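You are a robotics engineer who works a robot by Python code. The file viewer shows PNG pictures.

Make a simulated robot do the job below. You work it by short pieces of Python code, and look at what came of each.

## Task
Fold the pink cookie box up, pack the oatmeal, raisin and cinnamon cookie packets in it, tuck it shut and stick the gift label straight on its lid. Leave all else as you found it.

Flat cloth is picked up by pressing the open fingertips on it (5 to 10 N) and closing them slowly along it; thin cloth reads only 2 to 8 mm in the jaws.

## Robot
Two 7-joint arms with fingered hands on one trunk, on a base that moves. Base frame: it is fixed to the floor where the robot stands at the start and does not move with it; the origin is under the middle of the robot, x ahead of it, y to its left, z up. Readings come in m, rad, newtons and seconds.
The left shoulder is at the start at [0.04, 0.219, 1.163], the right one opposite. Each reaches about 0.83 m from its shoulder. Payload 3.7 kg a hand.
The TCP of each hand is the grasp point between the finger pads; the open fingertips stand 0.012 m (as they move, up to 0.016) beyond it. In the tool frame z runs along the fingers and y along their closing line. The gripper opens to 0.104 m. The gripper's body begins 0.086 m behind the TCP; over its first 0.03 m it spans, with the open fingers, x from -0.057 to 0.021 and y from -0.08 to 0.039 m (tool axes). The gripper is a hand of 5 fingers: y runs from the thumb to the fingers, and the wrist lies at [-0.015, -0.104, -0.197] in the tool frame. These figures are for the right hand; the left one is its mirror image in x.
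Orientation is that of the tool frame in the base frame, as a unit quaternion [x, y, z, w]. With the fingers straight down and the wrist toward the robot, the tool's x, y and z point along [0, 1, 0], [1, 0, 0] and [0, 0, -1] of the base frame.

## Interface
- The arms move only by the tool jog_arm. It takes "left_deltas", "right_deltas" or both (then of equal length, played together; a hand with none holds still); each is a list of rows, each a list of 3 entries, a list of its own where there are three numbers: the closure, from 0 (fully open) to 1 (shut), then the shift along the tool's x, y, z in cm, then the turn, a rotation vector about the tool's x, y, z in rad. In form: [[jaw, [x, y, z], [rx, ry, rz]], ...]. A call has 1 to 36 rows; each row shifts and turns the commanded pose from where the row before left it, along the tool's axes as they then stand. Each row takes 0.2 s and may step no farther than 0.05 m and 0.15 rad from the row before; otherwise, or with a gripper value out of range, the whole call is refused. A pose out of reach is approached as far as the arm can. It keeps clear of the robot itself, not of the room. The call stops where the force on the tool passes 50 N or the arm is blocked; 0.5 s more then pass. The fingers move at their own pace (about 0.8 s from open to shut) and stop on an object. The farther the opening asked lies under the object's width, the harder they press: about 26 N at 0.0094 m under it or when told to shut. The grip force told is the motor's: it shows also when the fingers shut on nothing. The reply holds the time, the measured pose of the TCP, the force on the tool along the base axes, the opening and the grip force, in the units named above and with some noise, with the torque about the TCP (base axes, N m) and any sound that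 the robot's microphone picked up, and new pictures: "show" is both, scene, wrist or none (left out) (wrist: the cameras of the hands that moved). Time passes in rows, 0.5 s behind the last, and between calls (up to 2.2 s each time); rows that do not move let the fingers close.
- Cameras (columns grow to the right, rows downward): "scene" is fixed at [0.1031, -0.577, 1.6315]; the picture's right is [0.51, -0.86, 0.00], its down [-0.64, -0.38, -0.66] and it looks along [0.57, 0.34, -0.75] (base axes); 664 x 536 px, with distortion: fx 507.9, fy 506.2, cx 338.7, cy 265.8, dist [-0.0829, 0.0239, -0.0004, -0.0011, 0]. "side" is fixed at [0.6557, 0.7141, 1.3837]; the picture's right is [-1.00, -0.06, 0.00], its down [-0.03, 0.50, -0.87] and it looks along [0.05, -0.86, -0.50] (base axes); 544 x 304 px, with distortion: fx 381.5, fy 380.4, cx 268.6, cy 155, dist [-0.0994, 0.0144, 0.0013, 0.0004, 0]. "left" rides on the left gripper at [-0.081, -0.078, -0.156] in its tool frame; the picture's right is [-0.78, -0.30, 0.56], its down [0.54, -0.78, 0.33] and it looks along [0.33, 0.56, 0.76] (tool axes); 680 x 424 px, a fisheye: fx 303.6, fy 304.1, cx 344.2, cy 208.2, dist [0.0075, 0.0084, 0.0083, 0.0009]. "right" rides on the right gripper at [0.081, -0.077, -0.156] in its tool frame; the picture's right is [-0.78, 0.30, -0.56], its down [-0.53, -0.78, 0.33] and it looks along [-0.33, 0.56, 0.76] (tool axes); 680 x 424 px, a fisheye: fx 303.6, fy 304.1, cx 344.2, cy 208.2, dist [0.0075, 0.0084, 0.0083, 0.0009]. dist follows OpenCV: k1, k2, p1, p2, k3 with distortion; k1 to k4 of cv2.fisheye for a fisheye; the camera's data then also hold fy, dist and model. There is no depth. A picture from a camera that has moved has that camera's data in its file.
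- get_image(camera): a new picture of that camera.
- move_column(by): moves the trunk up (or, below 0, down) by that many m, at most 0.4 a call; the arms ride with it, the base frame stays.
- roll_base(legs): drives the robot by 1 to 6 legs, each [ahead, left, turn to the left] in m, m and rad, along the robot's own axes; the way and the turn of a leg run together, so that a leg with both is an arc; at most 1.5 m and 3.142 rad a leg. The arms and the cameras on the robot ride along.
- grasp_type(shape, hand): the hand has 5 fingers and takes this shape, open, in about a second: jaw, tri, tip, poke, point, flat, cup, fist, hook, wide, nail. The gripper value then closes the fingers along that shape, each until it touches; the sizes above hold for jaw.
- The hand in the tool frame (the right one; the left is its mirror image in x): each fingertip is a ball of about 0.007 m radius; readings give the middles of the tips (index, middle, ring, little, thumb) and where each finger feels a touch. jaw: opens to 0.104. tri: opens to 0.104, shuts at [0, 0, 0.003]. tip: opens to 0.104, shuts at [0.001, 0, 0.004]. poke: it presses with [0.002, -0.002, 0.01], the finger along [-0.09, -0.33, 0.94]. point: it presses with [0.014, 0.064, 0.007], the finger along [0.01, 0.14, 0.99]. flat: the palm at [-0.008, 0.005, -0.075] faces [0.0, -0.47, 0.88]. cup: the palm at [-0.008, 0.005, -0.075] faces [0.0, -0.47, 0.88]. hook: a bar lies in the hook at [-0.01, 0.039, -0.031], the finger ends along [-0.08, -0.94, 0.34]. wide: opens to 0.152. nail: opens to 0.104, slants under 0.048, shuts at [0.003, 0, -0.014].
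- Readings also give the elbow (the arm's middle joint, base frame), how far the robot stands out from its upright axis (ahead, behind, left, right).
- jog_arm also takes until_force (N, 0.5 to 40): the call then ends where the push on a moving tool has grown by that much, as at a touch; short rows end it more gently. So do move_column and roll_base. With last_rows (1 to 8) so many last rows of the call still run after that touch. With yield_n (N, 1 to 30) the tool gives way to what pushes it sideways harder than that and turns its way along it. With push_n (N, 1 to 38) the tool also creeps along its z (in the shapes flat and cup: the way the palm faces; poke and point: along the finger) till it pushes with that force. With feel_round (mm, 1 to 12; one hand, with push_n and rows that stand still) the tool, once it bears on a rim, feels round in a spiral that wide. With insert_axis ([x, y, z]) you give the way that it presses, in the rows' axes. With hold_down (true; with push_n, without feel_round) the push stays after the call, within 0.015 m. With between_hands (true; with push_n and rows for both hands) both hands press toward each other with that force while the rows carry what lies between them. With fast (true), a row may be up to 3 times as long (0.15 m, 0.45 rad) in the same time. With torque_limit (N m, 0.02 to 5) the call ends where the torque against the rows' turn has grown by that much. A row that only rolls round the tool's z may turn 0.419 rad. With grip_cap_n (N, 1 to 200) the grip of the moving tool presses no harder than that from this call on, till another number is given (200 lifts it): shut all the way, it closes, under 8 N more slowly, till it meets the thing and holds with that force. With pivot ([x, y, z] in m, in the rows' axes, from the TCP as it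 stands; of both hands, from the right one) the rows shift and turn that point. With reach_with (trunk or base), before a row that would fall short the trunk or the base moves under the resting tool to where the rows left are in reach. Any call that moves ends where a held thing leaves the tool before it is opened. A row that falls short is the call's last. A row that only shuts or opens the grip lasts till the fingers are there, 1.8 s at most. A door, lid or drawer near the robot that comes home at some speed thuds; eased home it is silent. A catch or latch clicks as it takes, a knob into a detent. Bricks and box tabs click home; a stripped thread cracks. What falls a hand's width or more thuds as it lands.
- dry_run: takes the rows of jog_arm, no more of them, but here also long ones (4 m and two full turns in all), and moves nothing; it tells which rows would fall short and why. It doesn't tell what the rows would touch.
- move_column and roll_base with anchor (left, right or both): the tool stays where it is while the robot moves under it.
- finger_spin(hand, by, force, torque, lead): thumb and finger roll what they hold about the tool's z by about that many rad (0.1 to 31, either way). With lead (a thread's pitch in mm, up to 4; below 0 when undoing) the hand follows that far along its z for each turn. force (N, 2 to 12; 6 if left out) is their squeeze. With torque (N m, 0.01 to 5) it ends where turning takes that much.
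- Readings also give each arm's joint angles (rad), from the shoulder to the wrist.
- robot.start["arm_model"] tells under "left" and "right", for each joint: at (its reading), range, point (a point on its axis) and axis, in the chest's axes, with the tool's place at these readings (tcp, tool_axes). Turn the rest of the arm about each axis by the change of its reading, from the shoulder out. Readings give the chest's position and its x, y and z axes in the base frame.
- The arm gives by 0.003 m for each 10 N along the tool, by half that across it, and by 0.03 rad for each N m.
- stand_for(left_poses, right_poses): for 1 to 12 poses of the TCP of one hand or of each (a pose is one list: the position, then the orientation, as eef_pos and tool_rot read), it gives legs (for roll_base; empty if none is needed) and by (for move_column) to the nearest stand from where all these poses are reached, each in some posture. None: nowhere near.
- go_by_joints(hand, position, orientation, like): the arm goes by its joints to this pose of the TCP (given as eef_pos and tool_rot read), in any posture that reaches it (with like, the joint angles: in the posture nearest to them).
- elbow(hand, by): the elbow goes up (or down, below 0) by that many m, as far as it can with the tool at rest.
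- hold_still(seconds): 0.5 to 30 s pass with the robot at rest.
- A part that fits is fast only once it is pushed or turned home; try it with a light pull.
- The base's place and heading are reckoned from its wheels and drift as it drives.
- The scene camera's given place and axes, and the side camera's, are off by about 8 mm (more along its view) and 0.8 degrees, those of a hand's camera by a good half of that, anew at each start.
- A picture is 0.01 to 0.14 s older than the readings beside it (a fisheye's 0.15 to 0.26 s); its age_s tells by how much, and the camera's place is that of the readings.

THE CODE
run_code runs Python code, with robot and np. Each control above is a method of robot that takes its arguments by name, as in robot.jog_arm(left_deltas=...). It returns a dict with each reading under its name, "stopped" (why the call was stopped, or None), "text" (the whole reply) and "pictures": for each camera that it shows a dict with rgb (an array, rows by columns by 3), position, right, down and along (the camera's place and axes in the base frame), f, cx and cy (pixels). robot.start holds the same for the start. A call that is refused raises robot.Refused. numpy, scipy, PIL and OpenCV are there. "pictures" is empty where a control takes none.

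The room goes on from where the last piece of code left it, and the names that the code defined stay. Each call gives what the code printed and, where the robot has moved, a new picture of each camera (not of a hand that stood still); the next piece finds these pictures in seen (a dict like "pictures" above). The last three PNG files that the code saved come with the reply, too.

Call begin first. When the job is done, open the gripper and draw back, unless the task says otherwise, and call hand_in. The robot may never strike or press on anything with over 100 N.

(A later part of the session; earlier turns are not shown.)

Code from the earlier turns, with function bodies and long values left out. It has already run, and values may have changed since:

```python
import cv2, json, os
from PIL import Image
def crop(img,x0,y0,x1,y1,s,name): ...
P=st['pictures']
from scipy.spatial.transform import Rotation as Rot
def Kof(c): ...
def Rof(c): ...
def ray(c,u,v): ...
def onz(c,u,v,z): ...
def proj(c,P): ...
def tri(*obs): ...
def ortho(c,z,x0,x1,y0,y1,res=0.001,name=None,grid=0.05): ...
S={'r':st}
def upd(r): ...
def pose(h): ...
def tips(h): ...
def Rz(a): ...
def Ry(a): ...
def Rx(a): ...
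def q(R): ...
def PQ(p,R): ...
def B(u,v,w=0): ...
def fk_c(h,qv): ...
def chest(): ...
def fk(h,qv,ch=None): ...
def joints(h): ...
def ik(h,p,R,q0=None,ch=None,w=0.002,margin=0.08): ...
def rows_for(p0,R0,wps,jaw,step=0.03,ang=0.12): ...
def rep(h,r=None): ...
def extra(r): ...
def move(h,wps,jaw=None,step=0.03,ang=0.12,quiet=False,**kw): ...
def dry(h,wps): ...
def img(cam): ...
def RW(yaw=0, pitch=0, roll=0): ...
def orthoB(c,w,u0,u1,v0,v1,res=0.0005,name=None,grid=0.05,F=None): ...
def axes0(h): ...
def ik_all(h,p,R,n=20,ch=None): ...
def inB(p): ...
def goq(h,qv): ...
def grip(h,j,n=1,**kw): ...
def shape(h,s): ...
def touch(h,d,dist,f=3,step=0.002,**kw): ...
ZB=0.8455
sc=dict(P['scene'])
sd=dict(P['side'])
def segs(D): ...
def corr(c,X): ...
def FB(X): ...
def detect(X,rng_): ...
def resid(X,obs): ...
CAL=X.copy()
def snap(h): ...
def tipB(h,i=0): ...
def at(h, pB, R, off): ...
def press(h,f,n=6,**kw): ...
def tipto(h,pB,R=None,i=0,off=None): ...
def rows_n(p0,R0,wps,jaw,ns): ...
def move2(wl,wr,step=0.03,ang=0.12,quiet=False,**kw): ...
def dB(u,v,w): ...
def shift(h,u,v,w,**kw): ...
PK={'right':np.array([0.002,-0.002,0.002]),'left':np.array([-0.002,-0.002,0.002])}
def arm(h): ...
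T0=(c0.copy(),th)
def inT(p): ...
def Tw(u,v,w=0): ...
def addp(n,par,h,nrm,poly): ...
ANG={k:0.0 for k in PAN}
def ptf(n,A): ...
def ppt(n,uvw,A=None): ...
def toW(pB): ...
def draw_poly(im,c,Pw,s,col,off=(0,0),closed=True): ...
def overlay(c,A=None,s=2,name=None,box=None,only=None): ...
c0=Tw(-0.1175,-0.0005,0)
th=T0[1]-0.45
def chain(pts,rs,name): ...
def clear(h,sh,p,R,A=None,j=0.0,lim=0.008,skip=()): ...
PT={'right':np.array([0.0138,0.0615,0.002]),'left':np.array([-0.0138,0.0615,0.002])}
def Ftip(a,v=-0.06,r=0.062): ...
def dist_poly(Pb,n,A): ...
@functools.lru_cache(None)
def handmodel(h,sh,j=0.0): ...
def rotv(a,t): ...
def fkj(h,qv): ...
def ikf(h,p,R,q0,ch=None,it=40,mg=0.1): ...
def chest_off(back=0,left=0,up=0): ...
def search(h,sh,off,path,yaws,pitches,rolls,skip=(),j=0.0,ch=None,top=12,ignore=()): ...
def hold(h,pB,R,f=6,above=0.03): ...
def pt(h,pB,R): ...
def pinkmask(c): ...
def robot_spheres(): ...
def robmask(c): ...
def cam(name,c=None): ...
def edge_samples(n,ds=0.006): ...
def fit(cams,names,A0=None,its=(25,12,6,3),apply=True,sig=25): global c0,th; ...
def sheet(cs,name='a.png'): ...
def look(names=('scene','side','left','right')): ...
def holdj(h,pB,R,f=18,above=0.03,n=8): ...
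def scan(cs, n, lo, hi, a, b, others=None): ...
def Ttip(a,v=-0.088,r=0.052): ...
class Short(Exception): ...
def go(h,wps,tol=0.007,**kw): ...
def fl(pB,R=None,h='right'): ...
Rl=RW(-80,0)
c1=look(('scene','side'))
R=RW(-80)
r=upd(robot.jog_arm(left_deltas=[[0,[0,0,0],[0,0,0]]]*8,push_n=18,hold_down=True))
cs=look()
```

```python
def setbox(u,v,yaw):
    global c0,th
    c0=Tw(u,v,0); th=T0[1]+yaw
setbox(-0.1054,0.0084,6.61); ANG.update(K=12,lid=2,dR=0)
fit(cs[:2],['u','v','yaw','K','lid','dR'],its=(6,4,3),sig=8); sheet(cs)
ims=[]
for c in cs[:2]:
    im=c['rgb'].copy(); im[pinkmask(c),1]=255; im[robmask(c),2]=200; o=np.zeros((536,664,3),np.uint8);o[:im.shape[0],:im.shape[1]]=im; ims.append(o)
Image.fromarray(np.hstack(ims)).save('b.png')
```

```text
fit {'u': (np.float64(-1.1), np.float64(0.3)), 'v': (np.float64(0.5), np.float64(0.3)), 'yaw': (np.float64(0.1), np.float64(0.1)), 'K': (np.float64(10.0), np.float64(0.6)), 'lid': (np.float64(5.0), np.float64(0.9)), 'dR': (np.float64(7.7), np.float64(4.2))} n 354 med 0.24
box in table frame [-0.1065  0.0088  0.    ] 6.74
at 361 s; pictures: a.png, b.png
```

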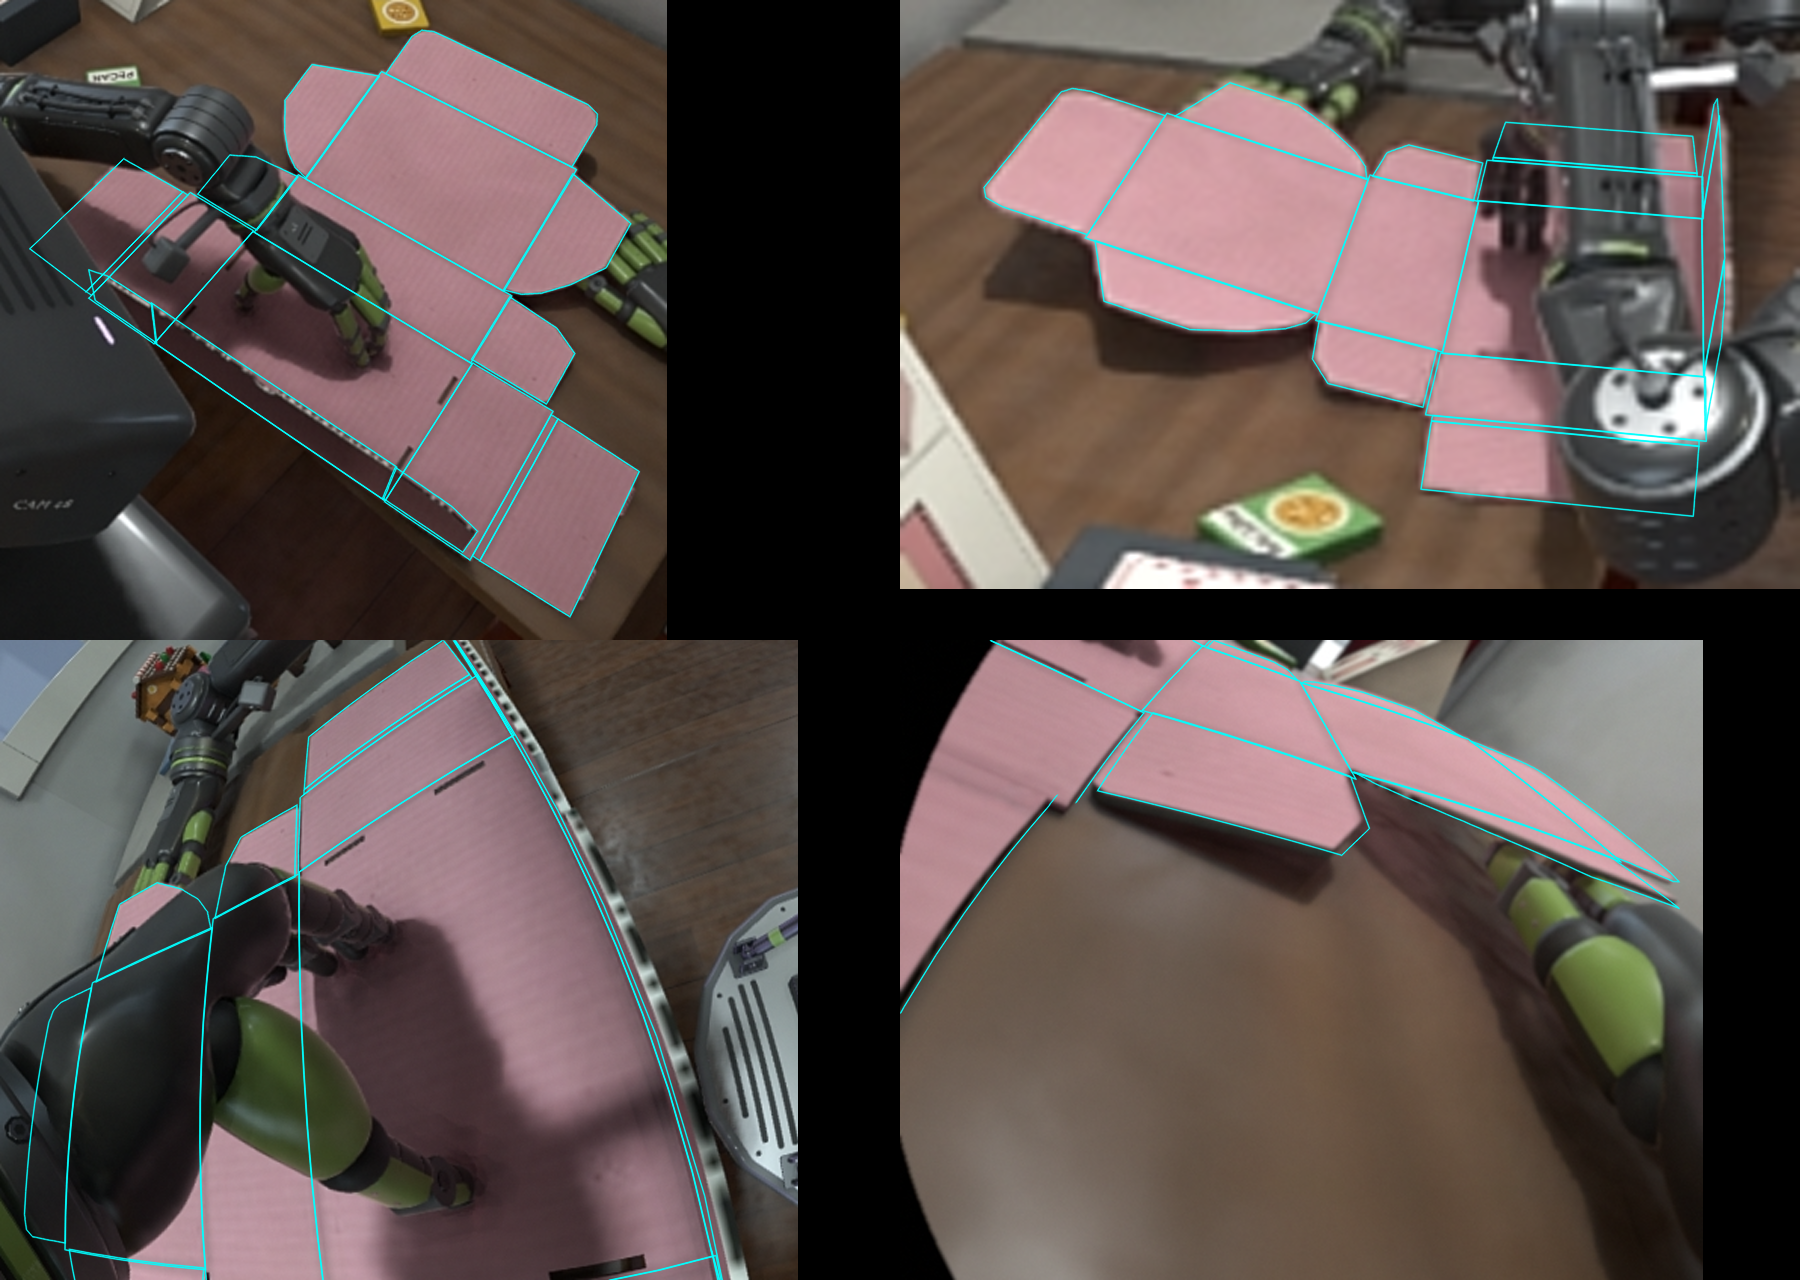

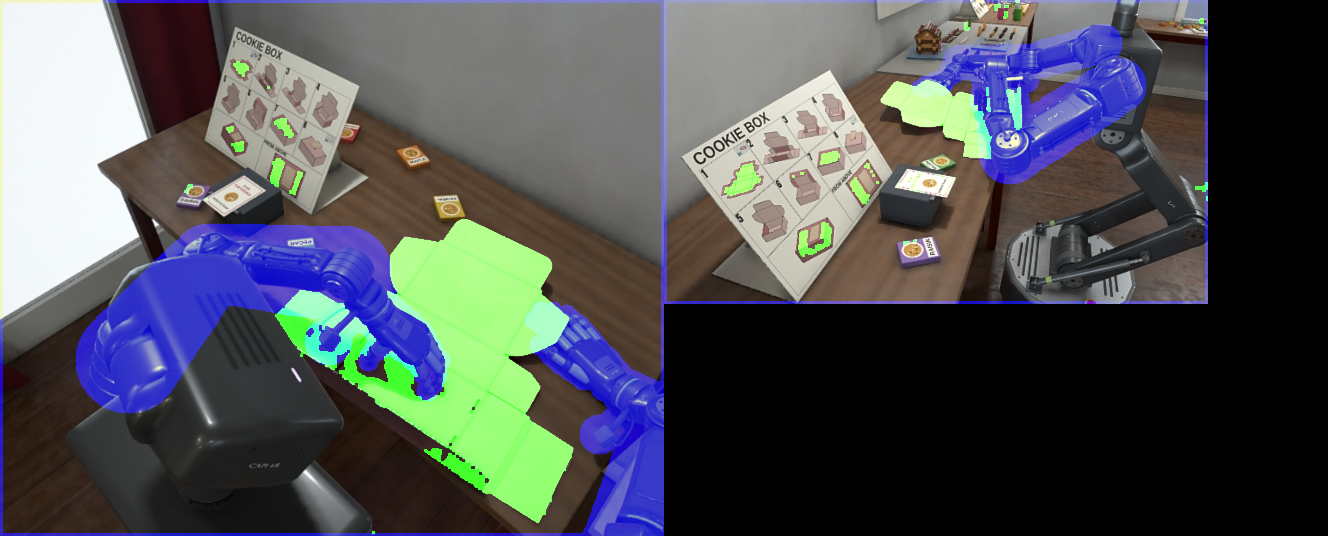

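```python
def pinkmask(c):
    im=cv2.GaussianBlur(c['rgb'],(0,0),0.6).astype(float);R_,G_,B_=im[...,0],im[...,1],im[...,2]
    m=(R_>G_*1.09)&(B_>G_*0.97)&(R_>B_*1.03)&(R_>62)&(G_>R_*0.5)
    m|=(R_>G_*1.3)&(B_>G_*0.98)&(R_>B_*1.2)&(R_>36)&(G_>R_*0.45)
    b=c['rgb'][...,2].astype(np.float32); mx=cv2.dilate(b,np.ones((5,5)));mn=cv2.erode(b,np.ones((5,5)))
    m8=m.astype(np.uint8); edge=cv2.dilate(m8,np.ones((3,3)))>cv2.erode(m8,np.ones((5,5)))
    inb=cv2.blur(b*m8,(5,5))/np.maximum(cv2.blur(m8.astype(np.float32),(5,5)),1e-3); outb=cv2.blur(b*(1-m8),(5,5))/np.maximum(cv2.blur(1-m8.astype(np.float32),(5,5)),1e-3)
    m=np.where(edge&(mx-mn>25)&(inb>outb+25),b>(mx+mn)/2,m)
    m=cv2.morphologyEx(m.astype(np.uint8),cv2.MORPH_CLOSE,np.ones((5,5)))
    return cv2.morphologyEx(m,cv2.MORPH_OPEN,np.ones((3,3)))>0
_rs=robot_spheres
def robot_spheres():
    cp,cR=chest(); return _rs()+[(cp+cR@np.array([x,y,0.26]),0.062) for x in(-0.03,0.02) for y in(-0.04,0.0,0.04)]
def swing(h,piv,axis,angs):
    p,R=pose(h); piv=B(*piv); ax=dB(*axis); out=[]
    for a in angs:
        Q=Rot.from_rotvec(ax*np.radians(a)).as_matrix(); out.append((piv+Q@(p-piv),Q@R))
    return out
wp=swing('right',(0.077,0,0),(0,-1,0),np.arange(3,31,3)); back=wp[-2::-1]+[pose('right')]
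dry('right',wp)
go('right',wp,step=0.008); arm('right')
cs=look(); print(S['r']['right_mean force'],S['r'].get('right_touch')); fit(cs[:2],['K','lid','dR'],A0={**ANG,'K':37,'lid':12,'dR':12},its=(12,6,3));
go('right',back[:-1],step=0.008)
c2=look(); print(S['r']['right_mean force'],S['r'].get('right_touch')); fit(c2[:2],['u','v','yaw','K','lid','dR'],A0={**ANG,'K':20,'lid':3,'dR':3},its=(12,6,3),sig=8);sheet(c2)
```

```text
every row is in reach
right fingertips at the last pose, as now bent (base frame): [[0.712, -0.611, 0.952], [0.734, -0.613, 0.966], [0.745, -0.633, 0.974], [0.749, -0.666, 0.976], [0.67, -0.633, 0.928]]
right q [ 0.824  0.689 -0.656  1.257  2.243 -0.895 -1.778] elbowB [-0.177 -0.399  0.069] wristB [ 0.114 -0.373  0.099]
[0.79, -0.98, -2.27] [[0.0159, 0.096, -0.0286], None, None, None, [0.0478, 0.063, -0.049]]
fit {'K': (np.float64(33.3), np.float64(0.7)), 'lid': (np.float64(7.7), np.float64(1.0)), 'dR': (np.float64(17.4), np.float64(8.7))} n 431 med 0.51
box in table frame [-0.1065  0.0088  0.    ] 6.74
[-0.08, 0.35, -0.45] None
fit {'u': (np.float64(1.0), np.float64(0.2)), 'v': (np.float64(-0.3), np.float64(0.3)), 'yaw': (np.float64(-0.1), np.float64(0.1)), 'K': (np.float64(14.5), np.float64(0.6)), 'lid': (np.float64(1.1), np.float64(0.9)), 'dR': (np.float64(4.9), np.float64(3.5))} n 435 med 0.28
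box in table frame [-0.1055  0.0087  0.    ] 6.67
at 376 s; pictures: scene, right, side, a.png
```

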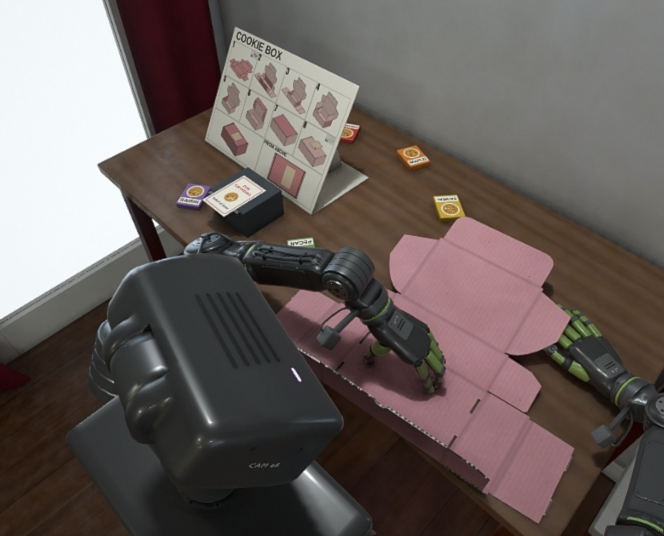

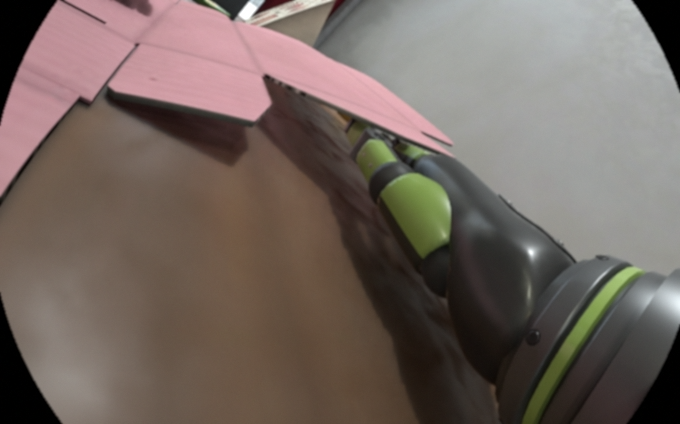

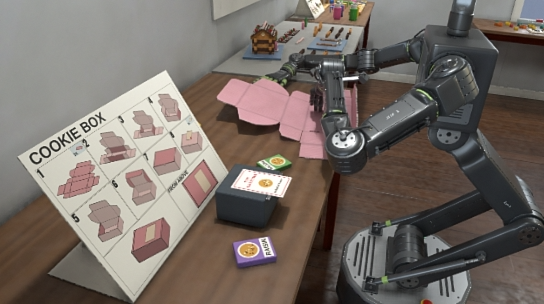

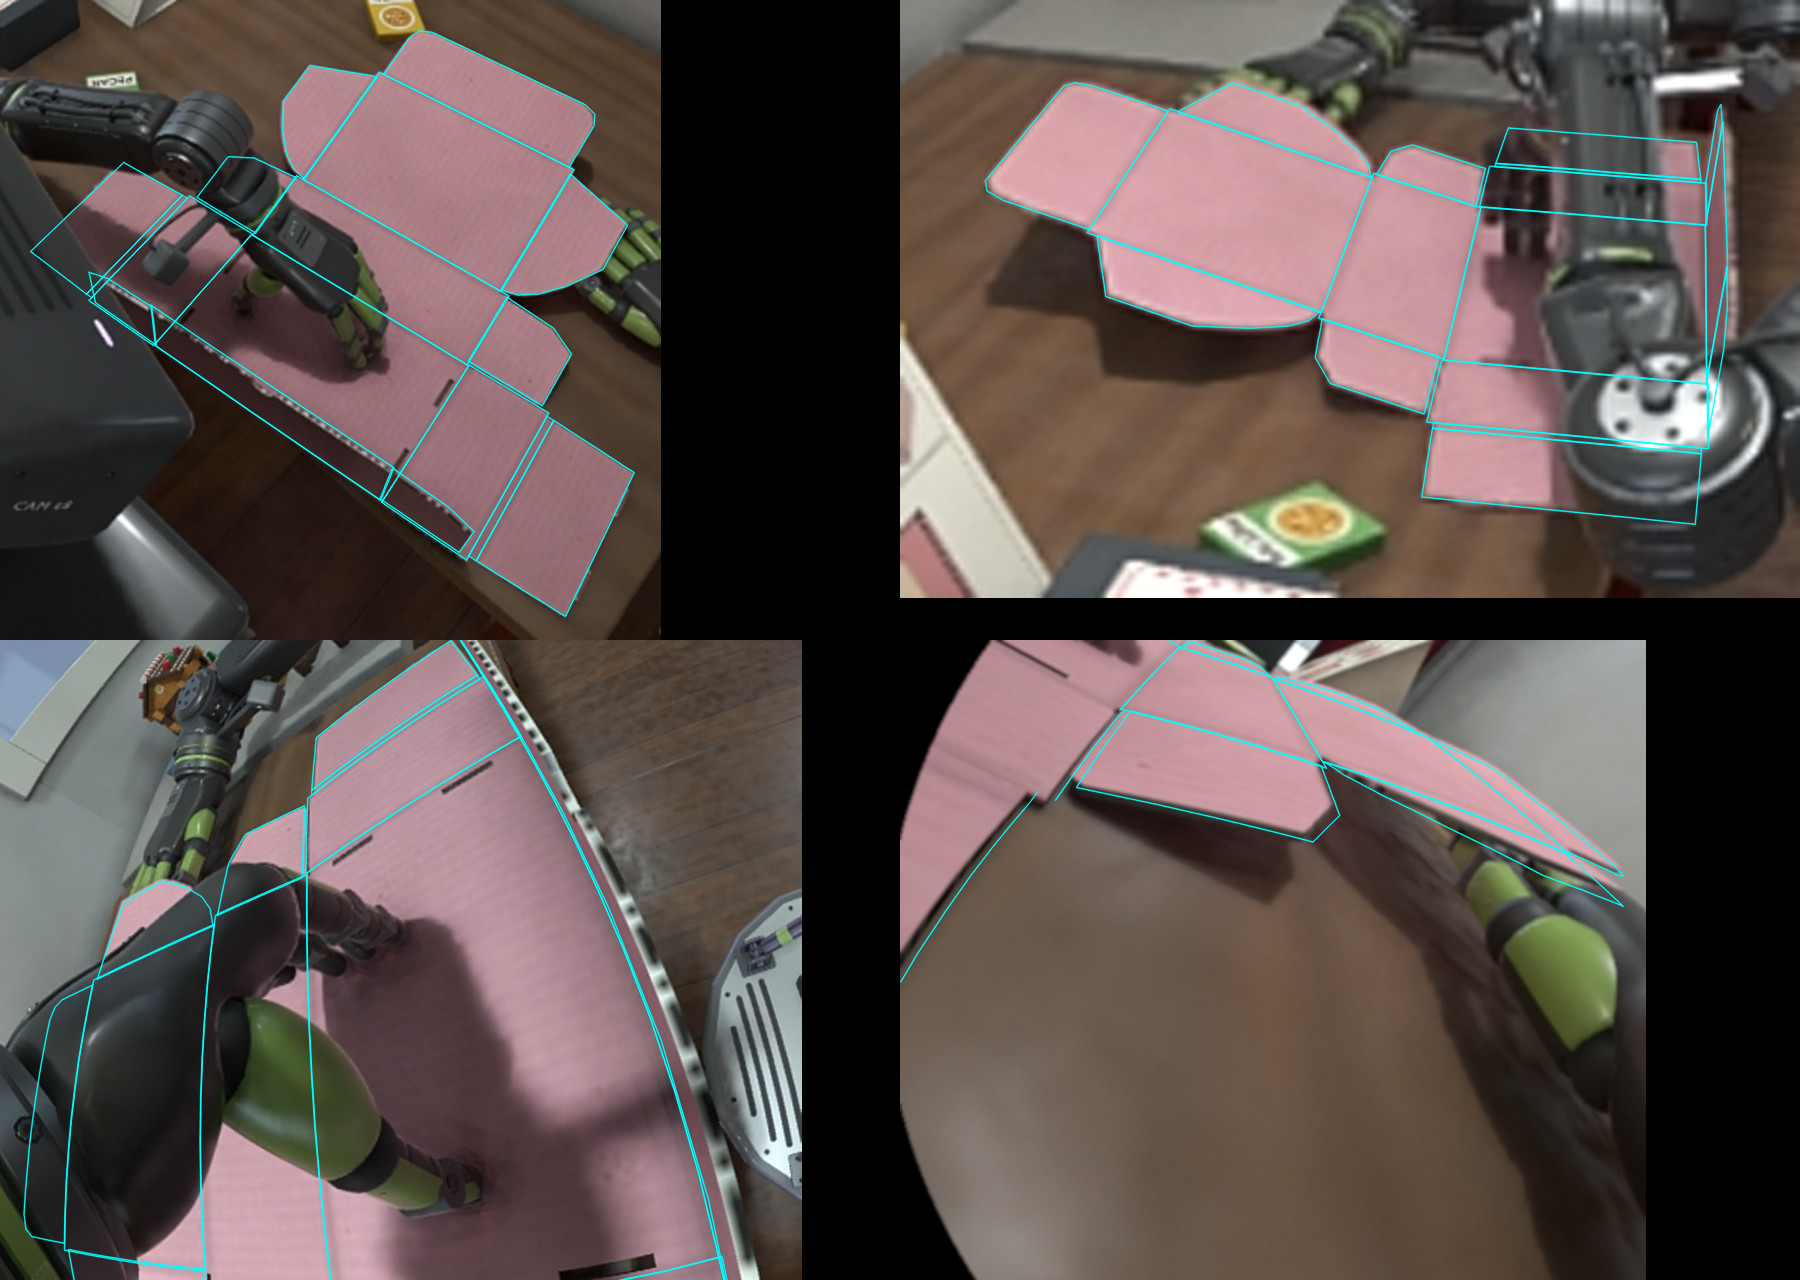

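```python
ANG.update(lid=1,dR=1)
go('right',[fl((0.245,-0.215,0.03))],step=0.012)
go('right',[fl((0.27,-0.22,0.10),RW(52,25,-8))])
shape('right','point')
Rt=RW(52,22,-10)
for pB in((0.358,-0.13,0.06),(0.358,-0.13,0.014),(0.358,-0.091,0.014)):
    print(clear('right','point',at('right',pB,Rt,PT['right']),Rt,lim=0.015),ikf('right',at('right',pB,Rt,PT['right']),Rt,joints('right')))
for a in(30,50,70,90,100): print(a,clear('right','point',at('right',Ttip(a,-0.091,0.056),Rt,PT['right']),Rt,{**ANG,'K':0,'lid':0,'tuck':a},lim=0.015))
go('right',[pt('right',(0.358,-0.135,0.08),Rt),pt('right',(0.358,-0.13,0.014),Rt),pt('right',(0.358,-0.091,0.013),Rt)],step=0.015); print(tipB('right'));arm('right')
r=upd(robot.elbow(hand='left',by=0.08));extra(r);arm('left')
cs=look();sheet(cs)
```

```text
{} (array([ 1.2999,  0.4391, -1.0458,  0.8092,  1.7965, -0.8492, -1.0009]), 6.298692876542436e-05)
{'table': ('i2', 8)} (array([ 1.227 ,  0.4114, -1.0266,  0.7549,  1.8239, -0.8078, -1.1043]), 9.174682468254766e-05)
{'tuck': ('i0', 6), 'dR': ('t0', 1), 'table': ('i2', 8)} (array([ 1.2284,  0.3828, -1.0792,  0.8241,  1.7674, -0.7415, -0.987 ]), 9.514539532615129e-05)
30 {}
50 {}
70 {}
90 {}
100 {}
[ 0.3577 -0.0907  0.0147]
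right q [ 1.237  0.401 -1.108  0.853  1.782 -0.73  -0.972] elbowB [-0.079 -0.324  0.139] wristB [ 0.208 -0.267  0.14 ]
   > left_touch: [-, [0.008, 0.0619, 0.0117], -, -, [-0.0039, -0.0626, 0.0079]]
left q [ 1.342  0.737 -1.4    2.154  1.346 -1.012  0.127] elbowB [-0.036  0.42   0.174] wristB [0.001 0.13  0.203]
at 390 s; pictures: scene, right, side, a.png
```

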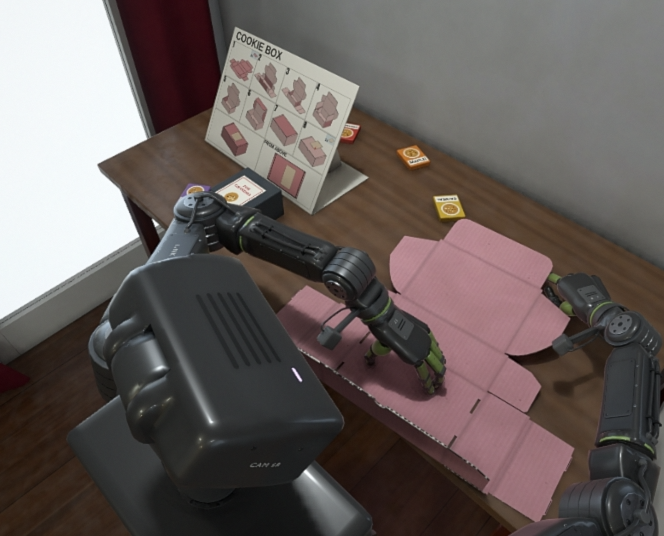

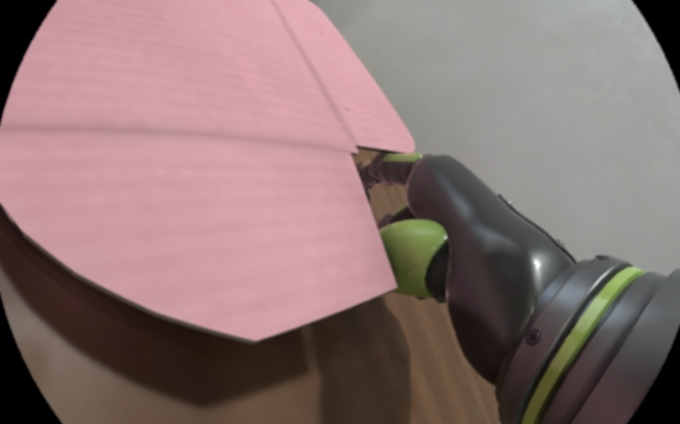

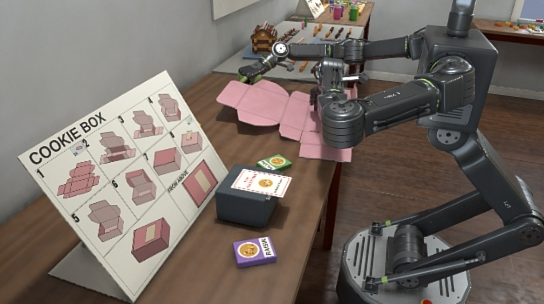

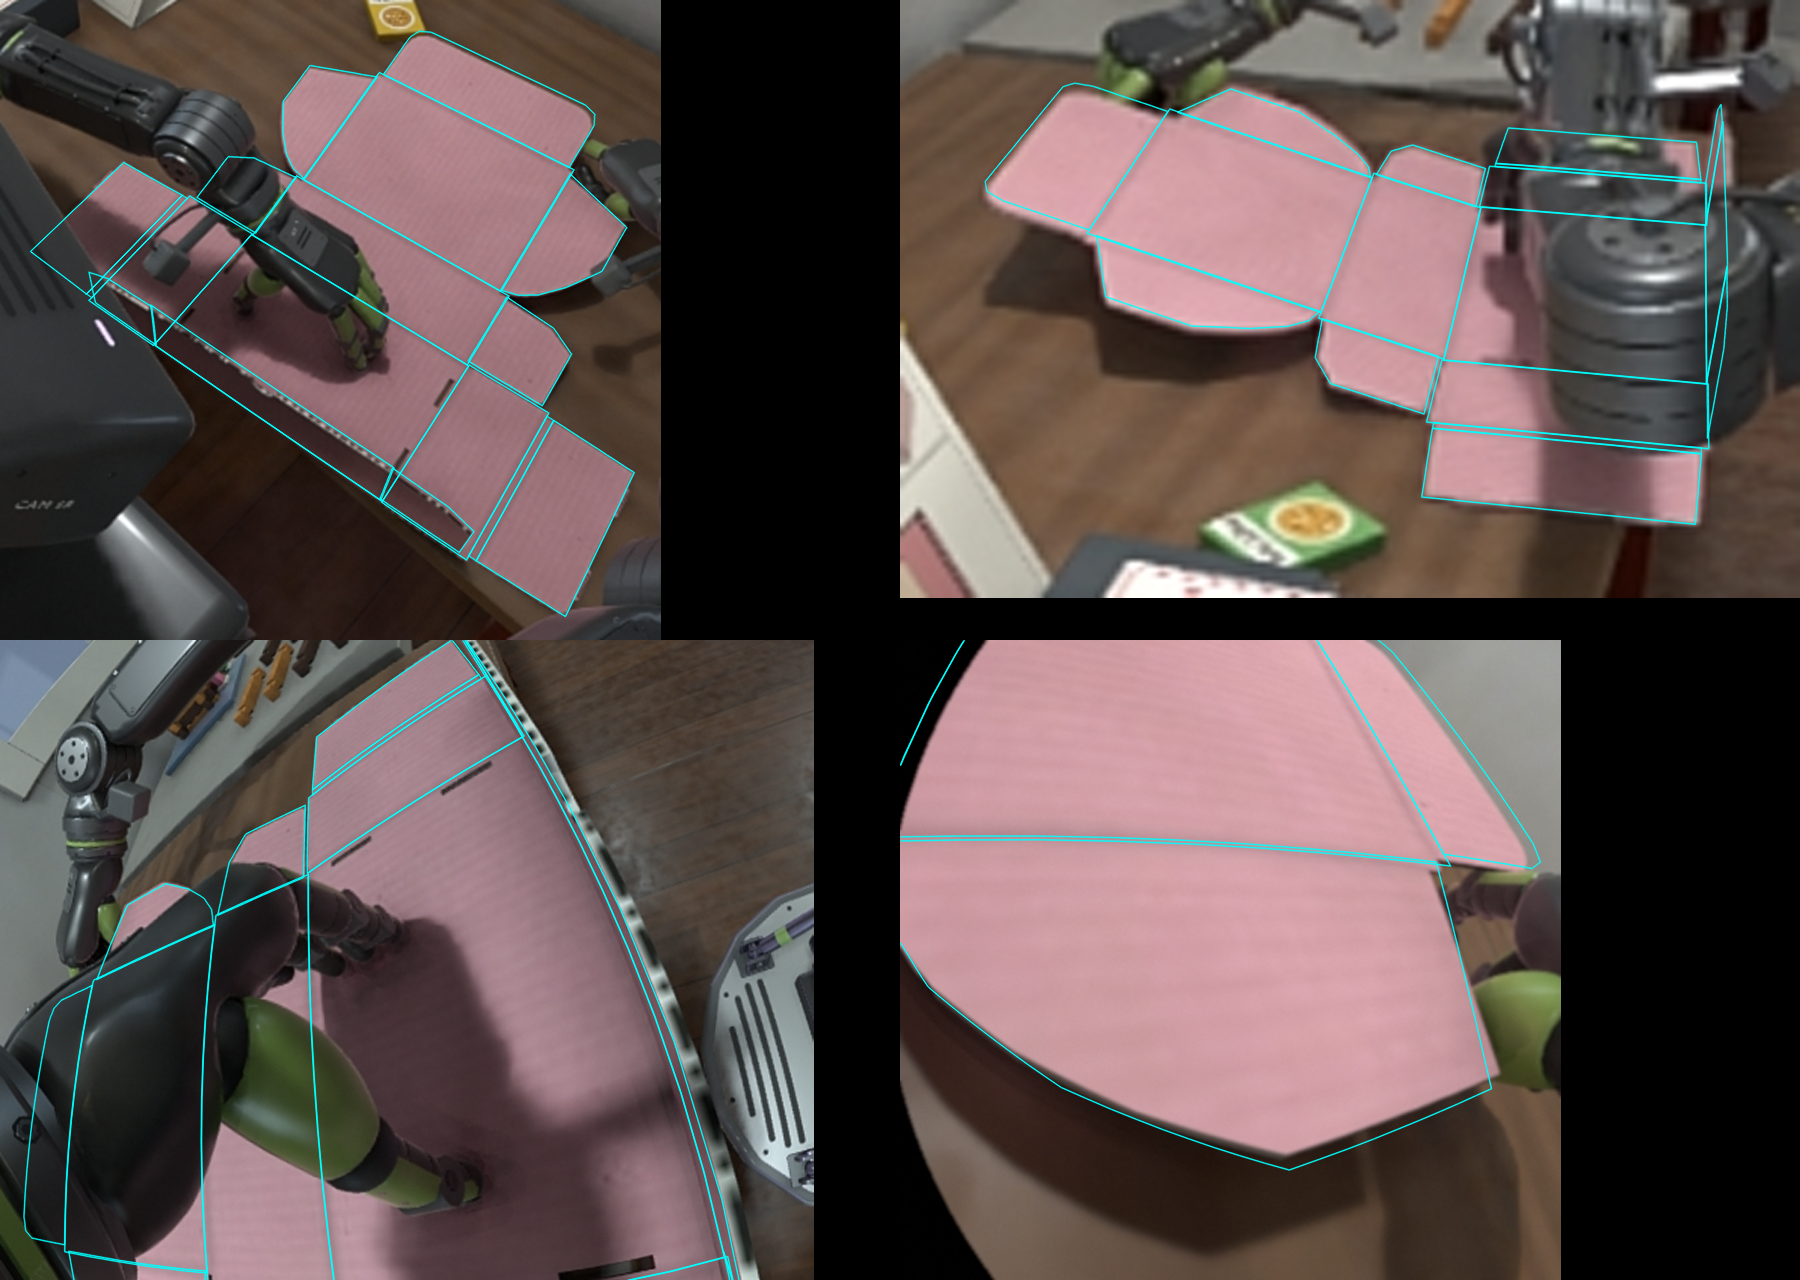

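```python
for Rr in((58,22,-5),(62,22,-10),(62,22,0),(66,22,-10)):
    R=RW(*Rr);p=at('right',(0.358,-0.091,0.013),R,PT['right'])
    print(Rr,[clear('right','point',p,R,{**ANG,'K':k,'tuck':t},lim=0.015).get('dR') for k,t in((14,0),(10,0),(6,0),(3,20),(0,40))],ikf('right',p,R,joints('right')))
Rt=RW(62,22,-8)
go('right',[pt('right',(0.357,-0.091,0.013),Rt)],step=0.01,ang=0.05);arm('right')
shift('left',0,0,0.03,step=0.002,quiet=True); shift('left',0,0,0.11,quiet=True)
cs=look();sheet(cs)
```

```text
(58, 22, -5) [None, None, None, None, None] (array([ 1.3823,  0.1175, -0.9711,  0.1396,  1.9919, -1.0664, -1.4796]), 0.0003585559397312002)
(62, 22, -10) [None, None, None, None, None] (array([ 1.3491,  0.166 , -0.9739,  0.2633,  1.9739, -1.0285, -1.5036]), 0.0002771680541724383)
(62, 22, 0) [None, None, None, None, None] (array([ 1.3834,  0.1241, -0.9753,  0.1349,  2.0155, -1.1241, -1.4895]), 0.02228398598888276)
(66, 22, -10) [None, None, None, None, None] (array([ 1.3833,  0.1182, -0.9542,  0.1349,  1.9971, -1.0869, -1.6211]), 0.009842980791629955)
right q [ 1.363  0.145 -0.951  0.215  1.965 -1.068 -1.506] elbowB [-0.043 -0.25   0.174] wristB [ 0.246 -0.29   0.139]
at 400 s; pictures: scene, right, left, side, a.png
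```

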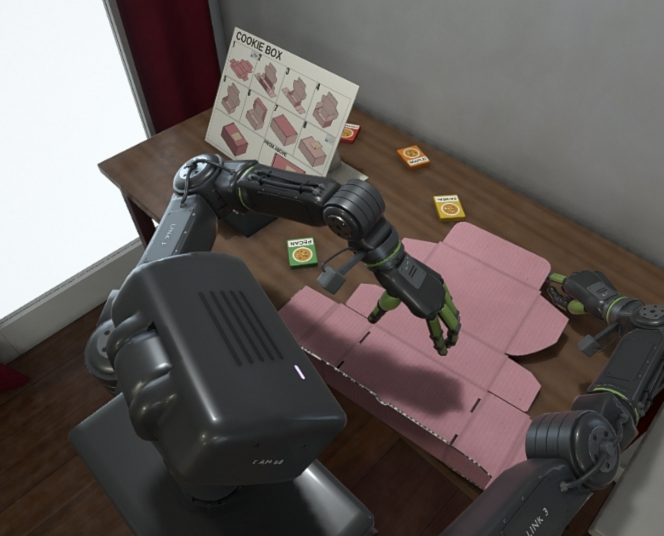

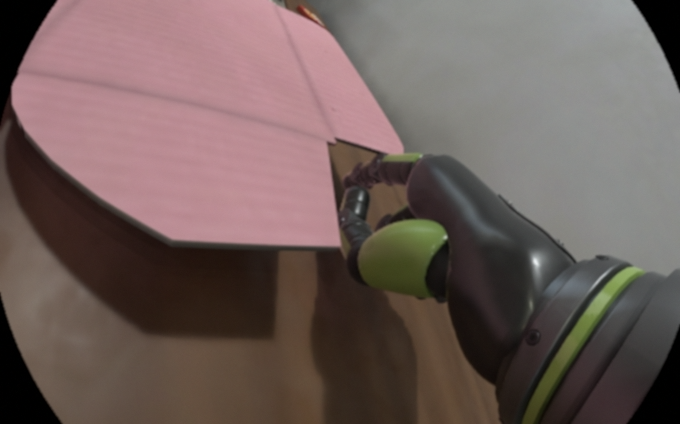

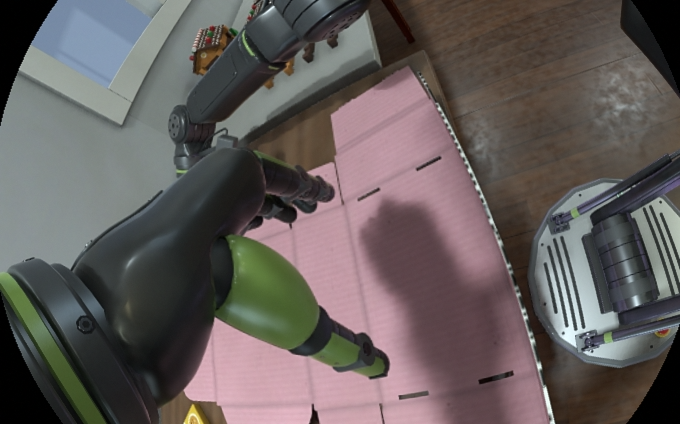

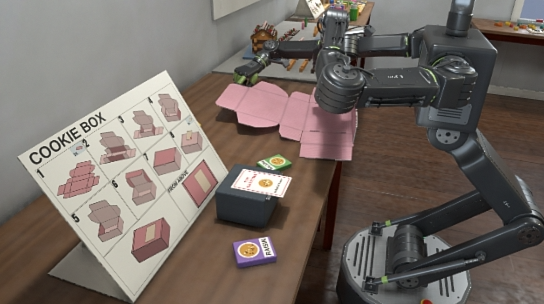

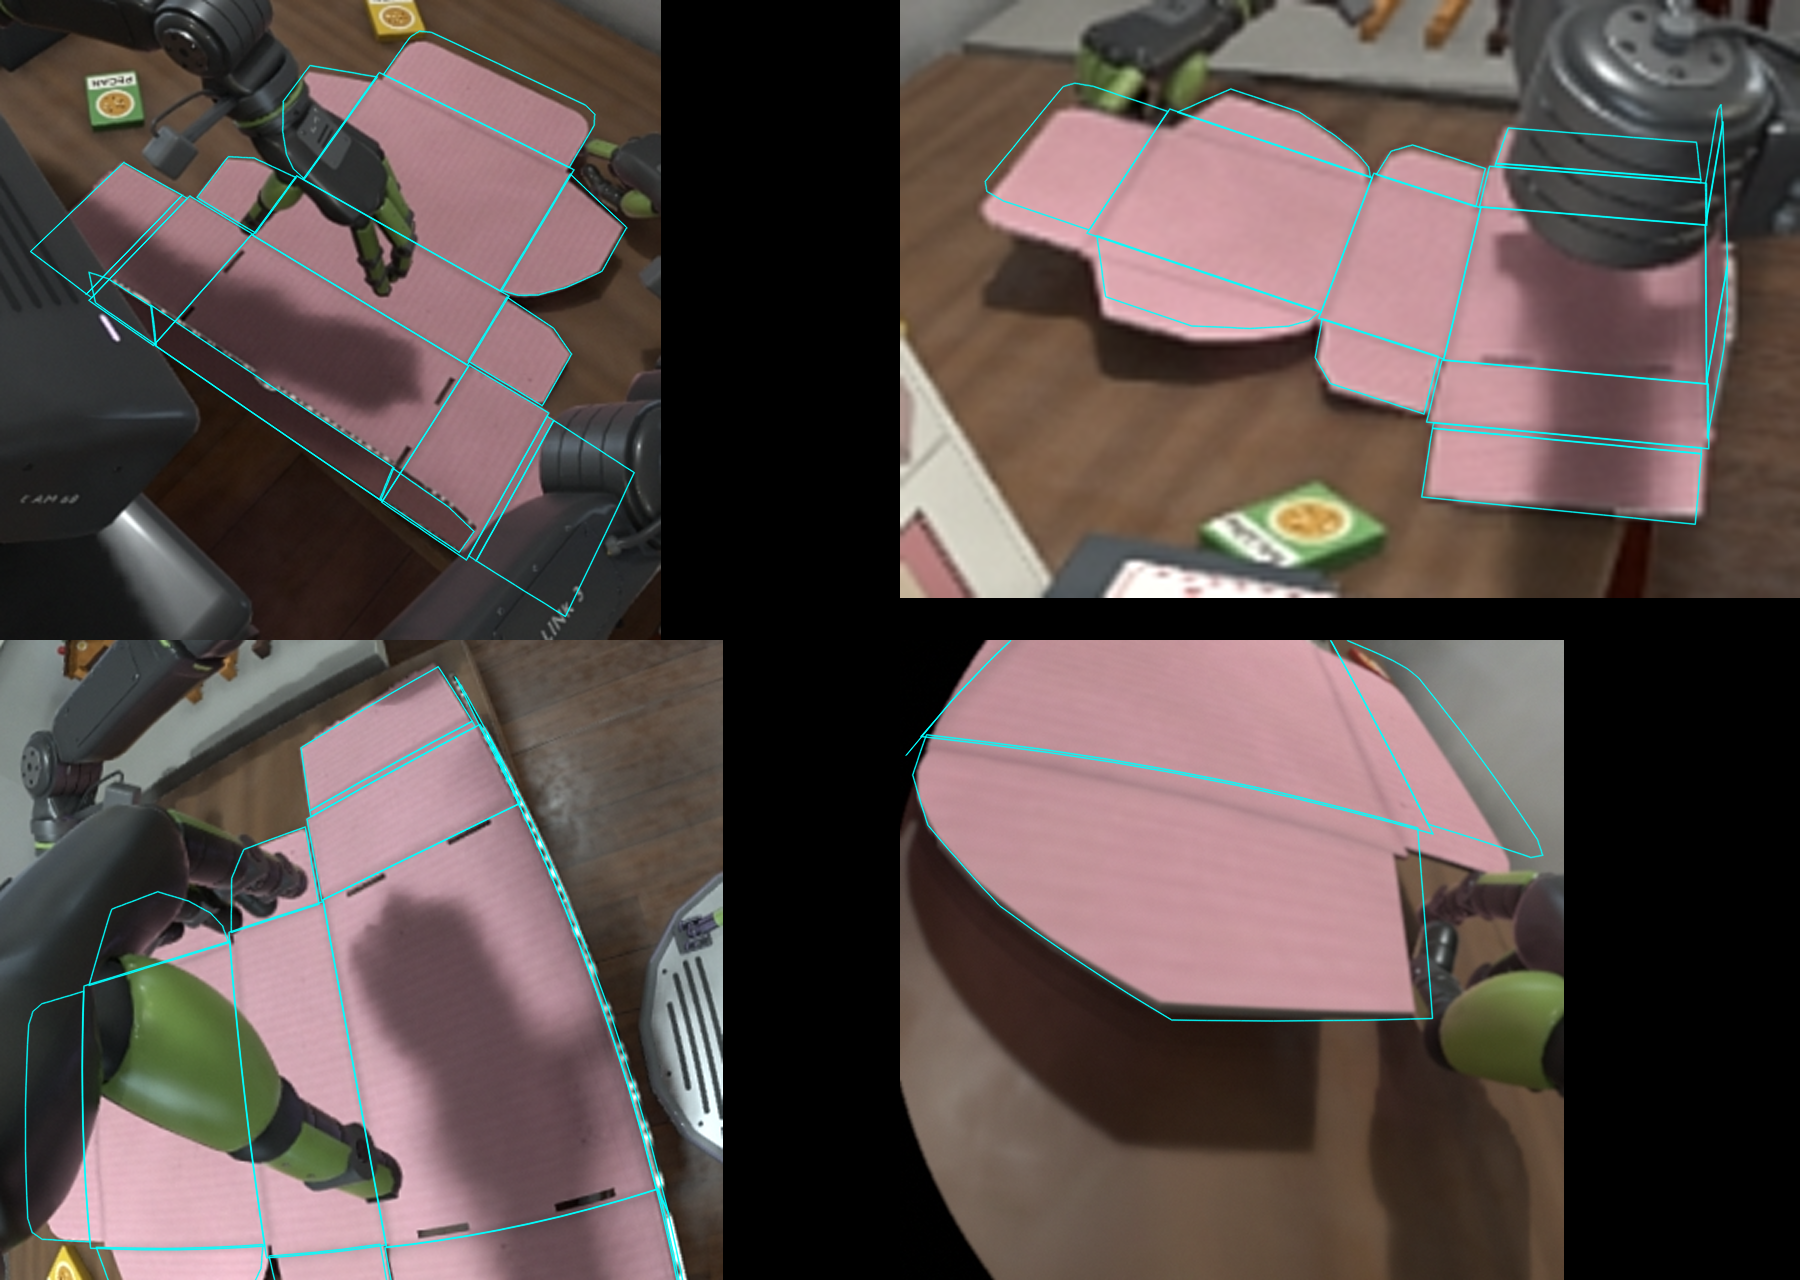

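```python
scC=corr(sc,CAL);sdC=corr(sd,CAL)
for nm,a,b in(('cardTL',(235,27),(17.5,156)),('cardTR',(359,86),(166,70)),('cardBL',(205.5,140),(134,303))):
    p,e=tri((scC,*a),(sdC,*b)); print(nm,inT(p),e)
print('cardBR',inT(onz(scC,312,214,ZB-.002)),'foot',inT(onz(scC,368,177.5,ZB-.002)))
lf=dict(P['left']);lf['hand']='left';lfC=corr(lf,CAL)
for nm,a,b in(('disp far-left top',(247.5,168),(328.5,163)),('disp far-right top',(281,191),(406.5,128))):
    p,e=tri((scC,*a),(lfC,*b)); print(nm,inT(p),e)
R=RW(-65); qq=joints('left')
for pB in((0.1,0.0,0.14),(0.222,0.0,0.08),(0.222,0,0)):
    qq,e=ikf('left',at('left',pB,R,(0,0,0.01)),R,qq); print(qq,e,inT(fk('left',qq)[2][3]))
print(clear('left','jaw',at('left',(0.222,0,0),R,(0,0,0.01)),R,{**ANG,'K':0,'lid':0,'tuck':102},lim=0.03))
```

```text
cardTL [0.236  0.8525 0.2626] [0.0014, 0.0014]
cardTR [0.229  0.4334 0.2626] [0.0002, 0.0002]
cardBL [ 0.0872  0.8554 -0.0005] [0.0022, 0.0022]
cardBR [ 0.0864  0.439  -0.002 ] foot [ 0.2737  0.4355 -0.002 ]
disp far-left top [0.0313 0.5852 0.0843] [0.0017, 0.0017]
disp far-right top [0.0345 0.4761 0.0775] [0.0009, 0.0009]
[ 1.667   0.564  -1.3098  1.7893  1.5716 -1.229   0.2414] 0.00020147835435282432 [-0.1542  0.3771  0.2588]
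[ 1.5502  0.4114 -1.3385  1.272   1.5968 -1.1436 -0.1842] 8.993410703441538e-05 [-0.1322  0.3329  0.2255]
[ 1.4189  0.4242 -1.3883  1.2892  1.5259 -1.0119 -0.2054] 0.00021413209034720445 [-0.1365  0.3365  0.1856]
{'lid': ('i2', 0), 'tuck': ('l0', 3), 'table': ('i2', 2)}
at 400 s; pictures: none, as the robot has not moved
```

```python
R=RW(-68)
go('left',[(at('left',(0.213,0.0,0.12),R,(0,0,0.01)),R),(at('left',(0.213,0.0,0.045),R,(0,0,0.01)),R)])
go('left',[(at('left',(0.213,0.0,0.010),R,(0,0,0.01)),R)],step=0.004,tol=0.01); print(S['r']['left_contact_force'],S['r']['right_contact_force'])
touch('left',[0,0,-1],0.02,9,quiet=True); print(inB(pose('left')[0]))
r=upd(robot.jog_arm(left_deltas=[[0,[0,0,0],[0,0,0]]]*8,push_n=20,hold_down=True)); print(inB(pose('left')[0]),r['left_contact_force'])
cs=look(); print(S['r']['right_mean force'],S['r'].get('right_touch'));ANG.update(K=0,lid=0,dR=0,tuck=40);sheet(cs)
```

```text
[0.1, -0.1, 2.1] [-0.4, 0.4, -1.6]
[ 0.2135 -0.0013  0.0118]
[0.2142 0.0002 0.0065] [-0.9, 5.3, 20.9]
[1.63, -1.47, -4.39] [[0.0188, 0.0678, -0.0023], None, None, None, None]
at 410 s; pictures: scene, right, left, side, a.png
```

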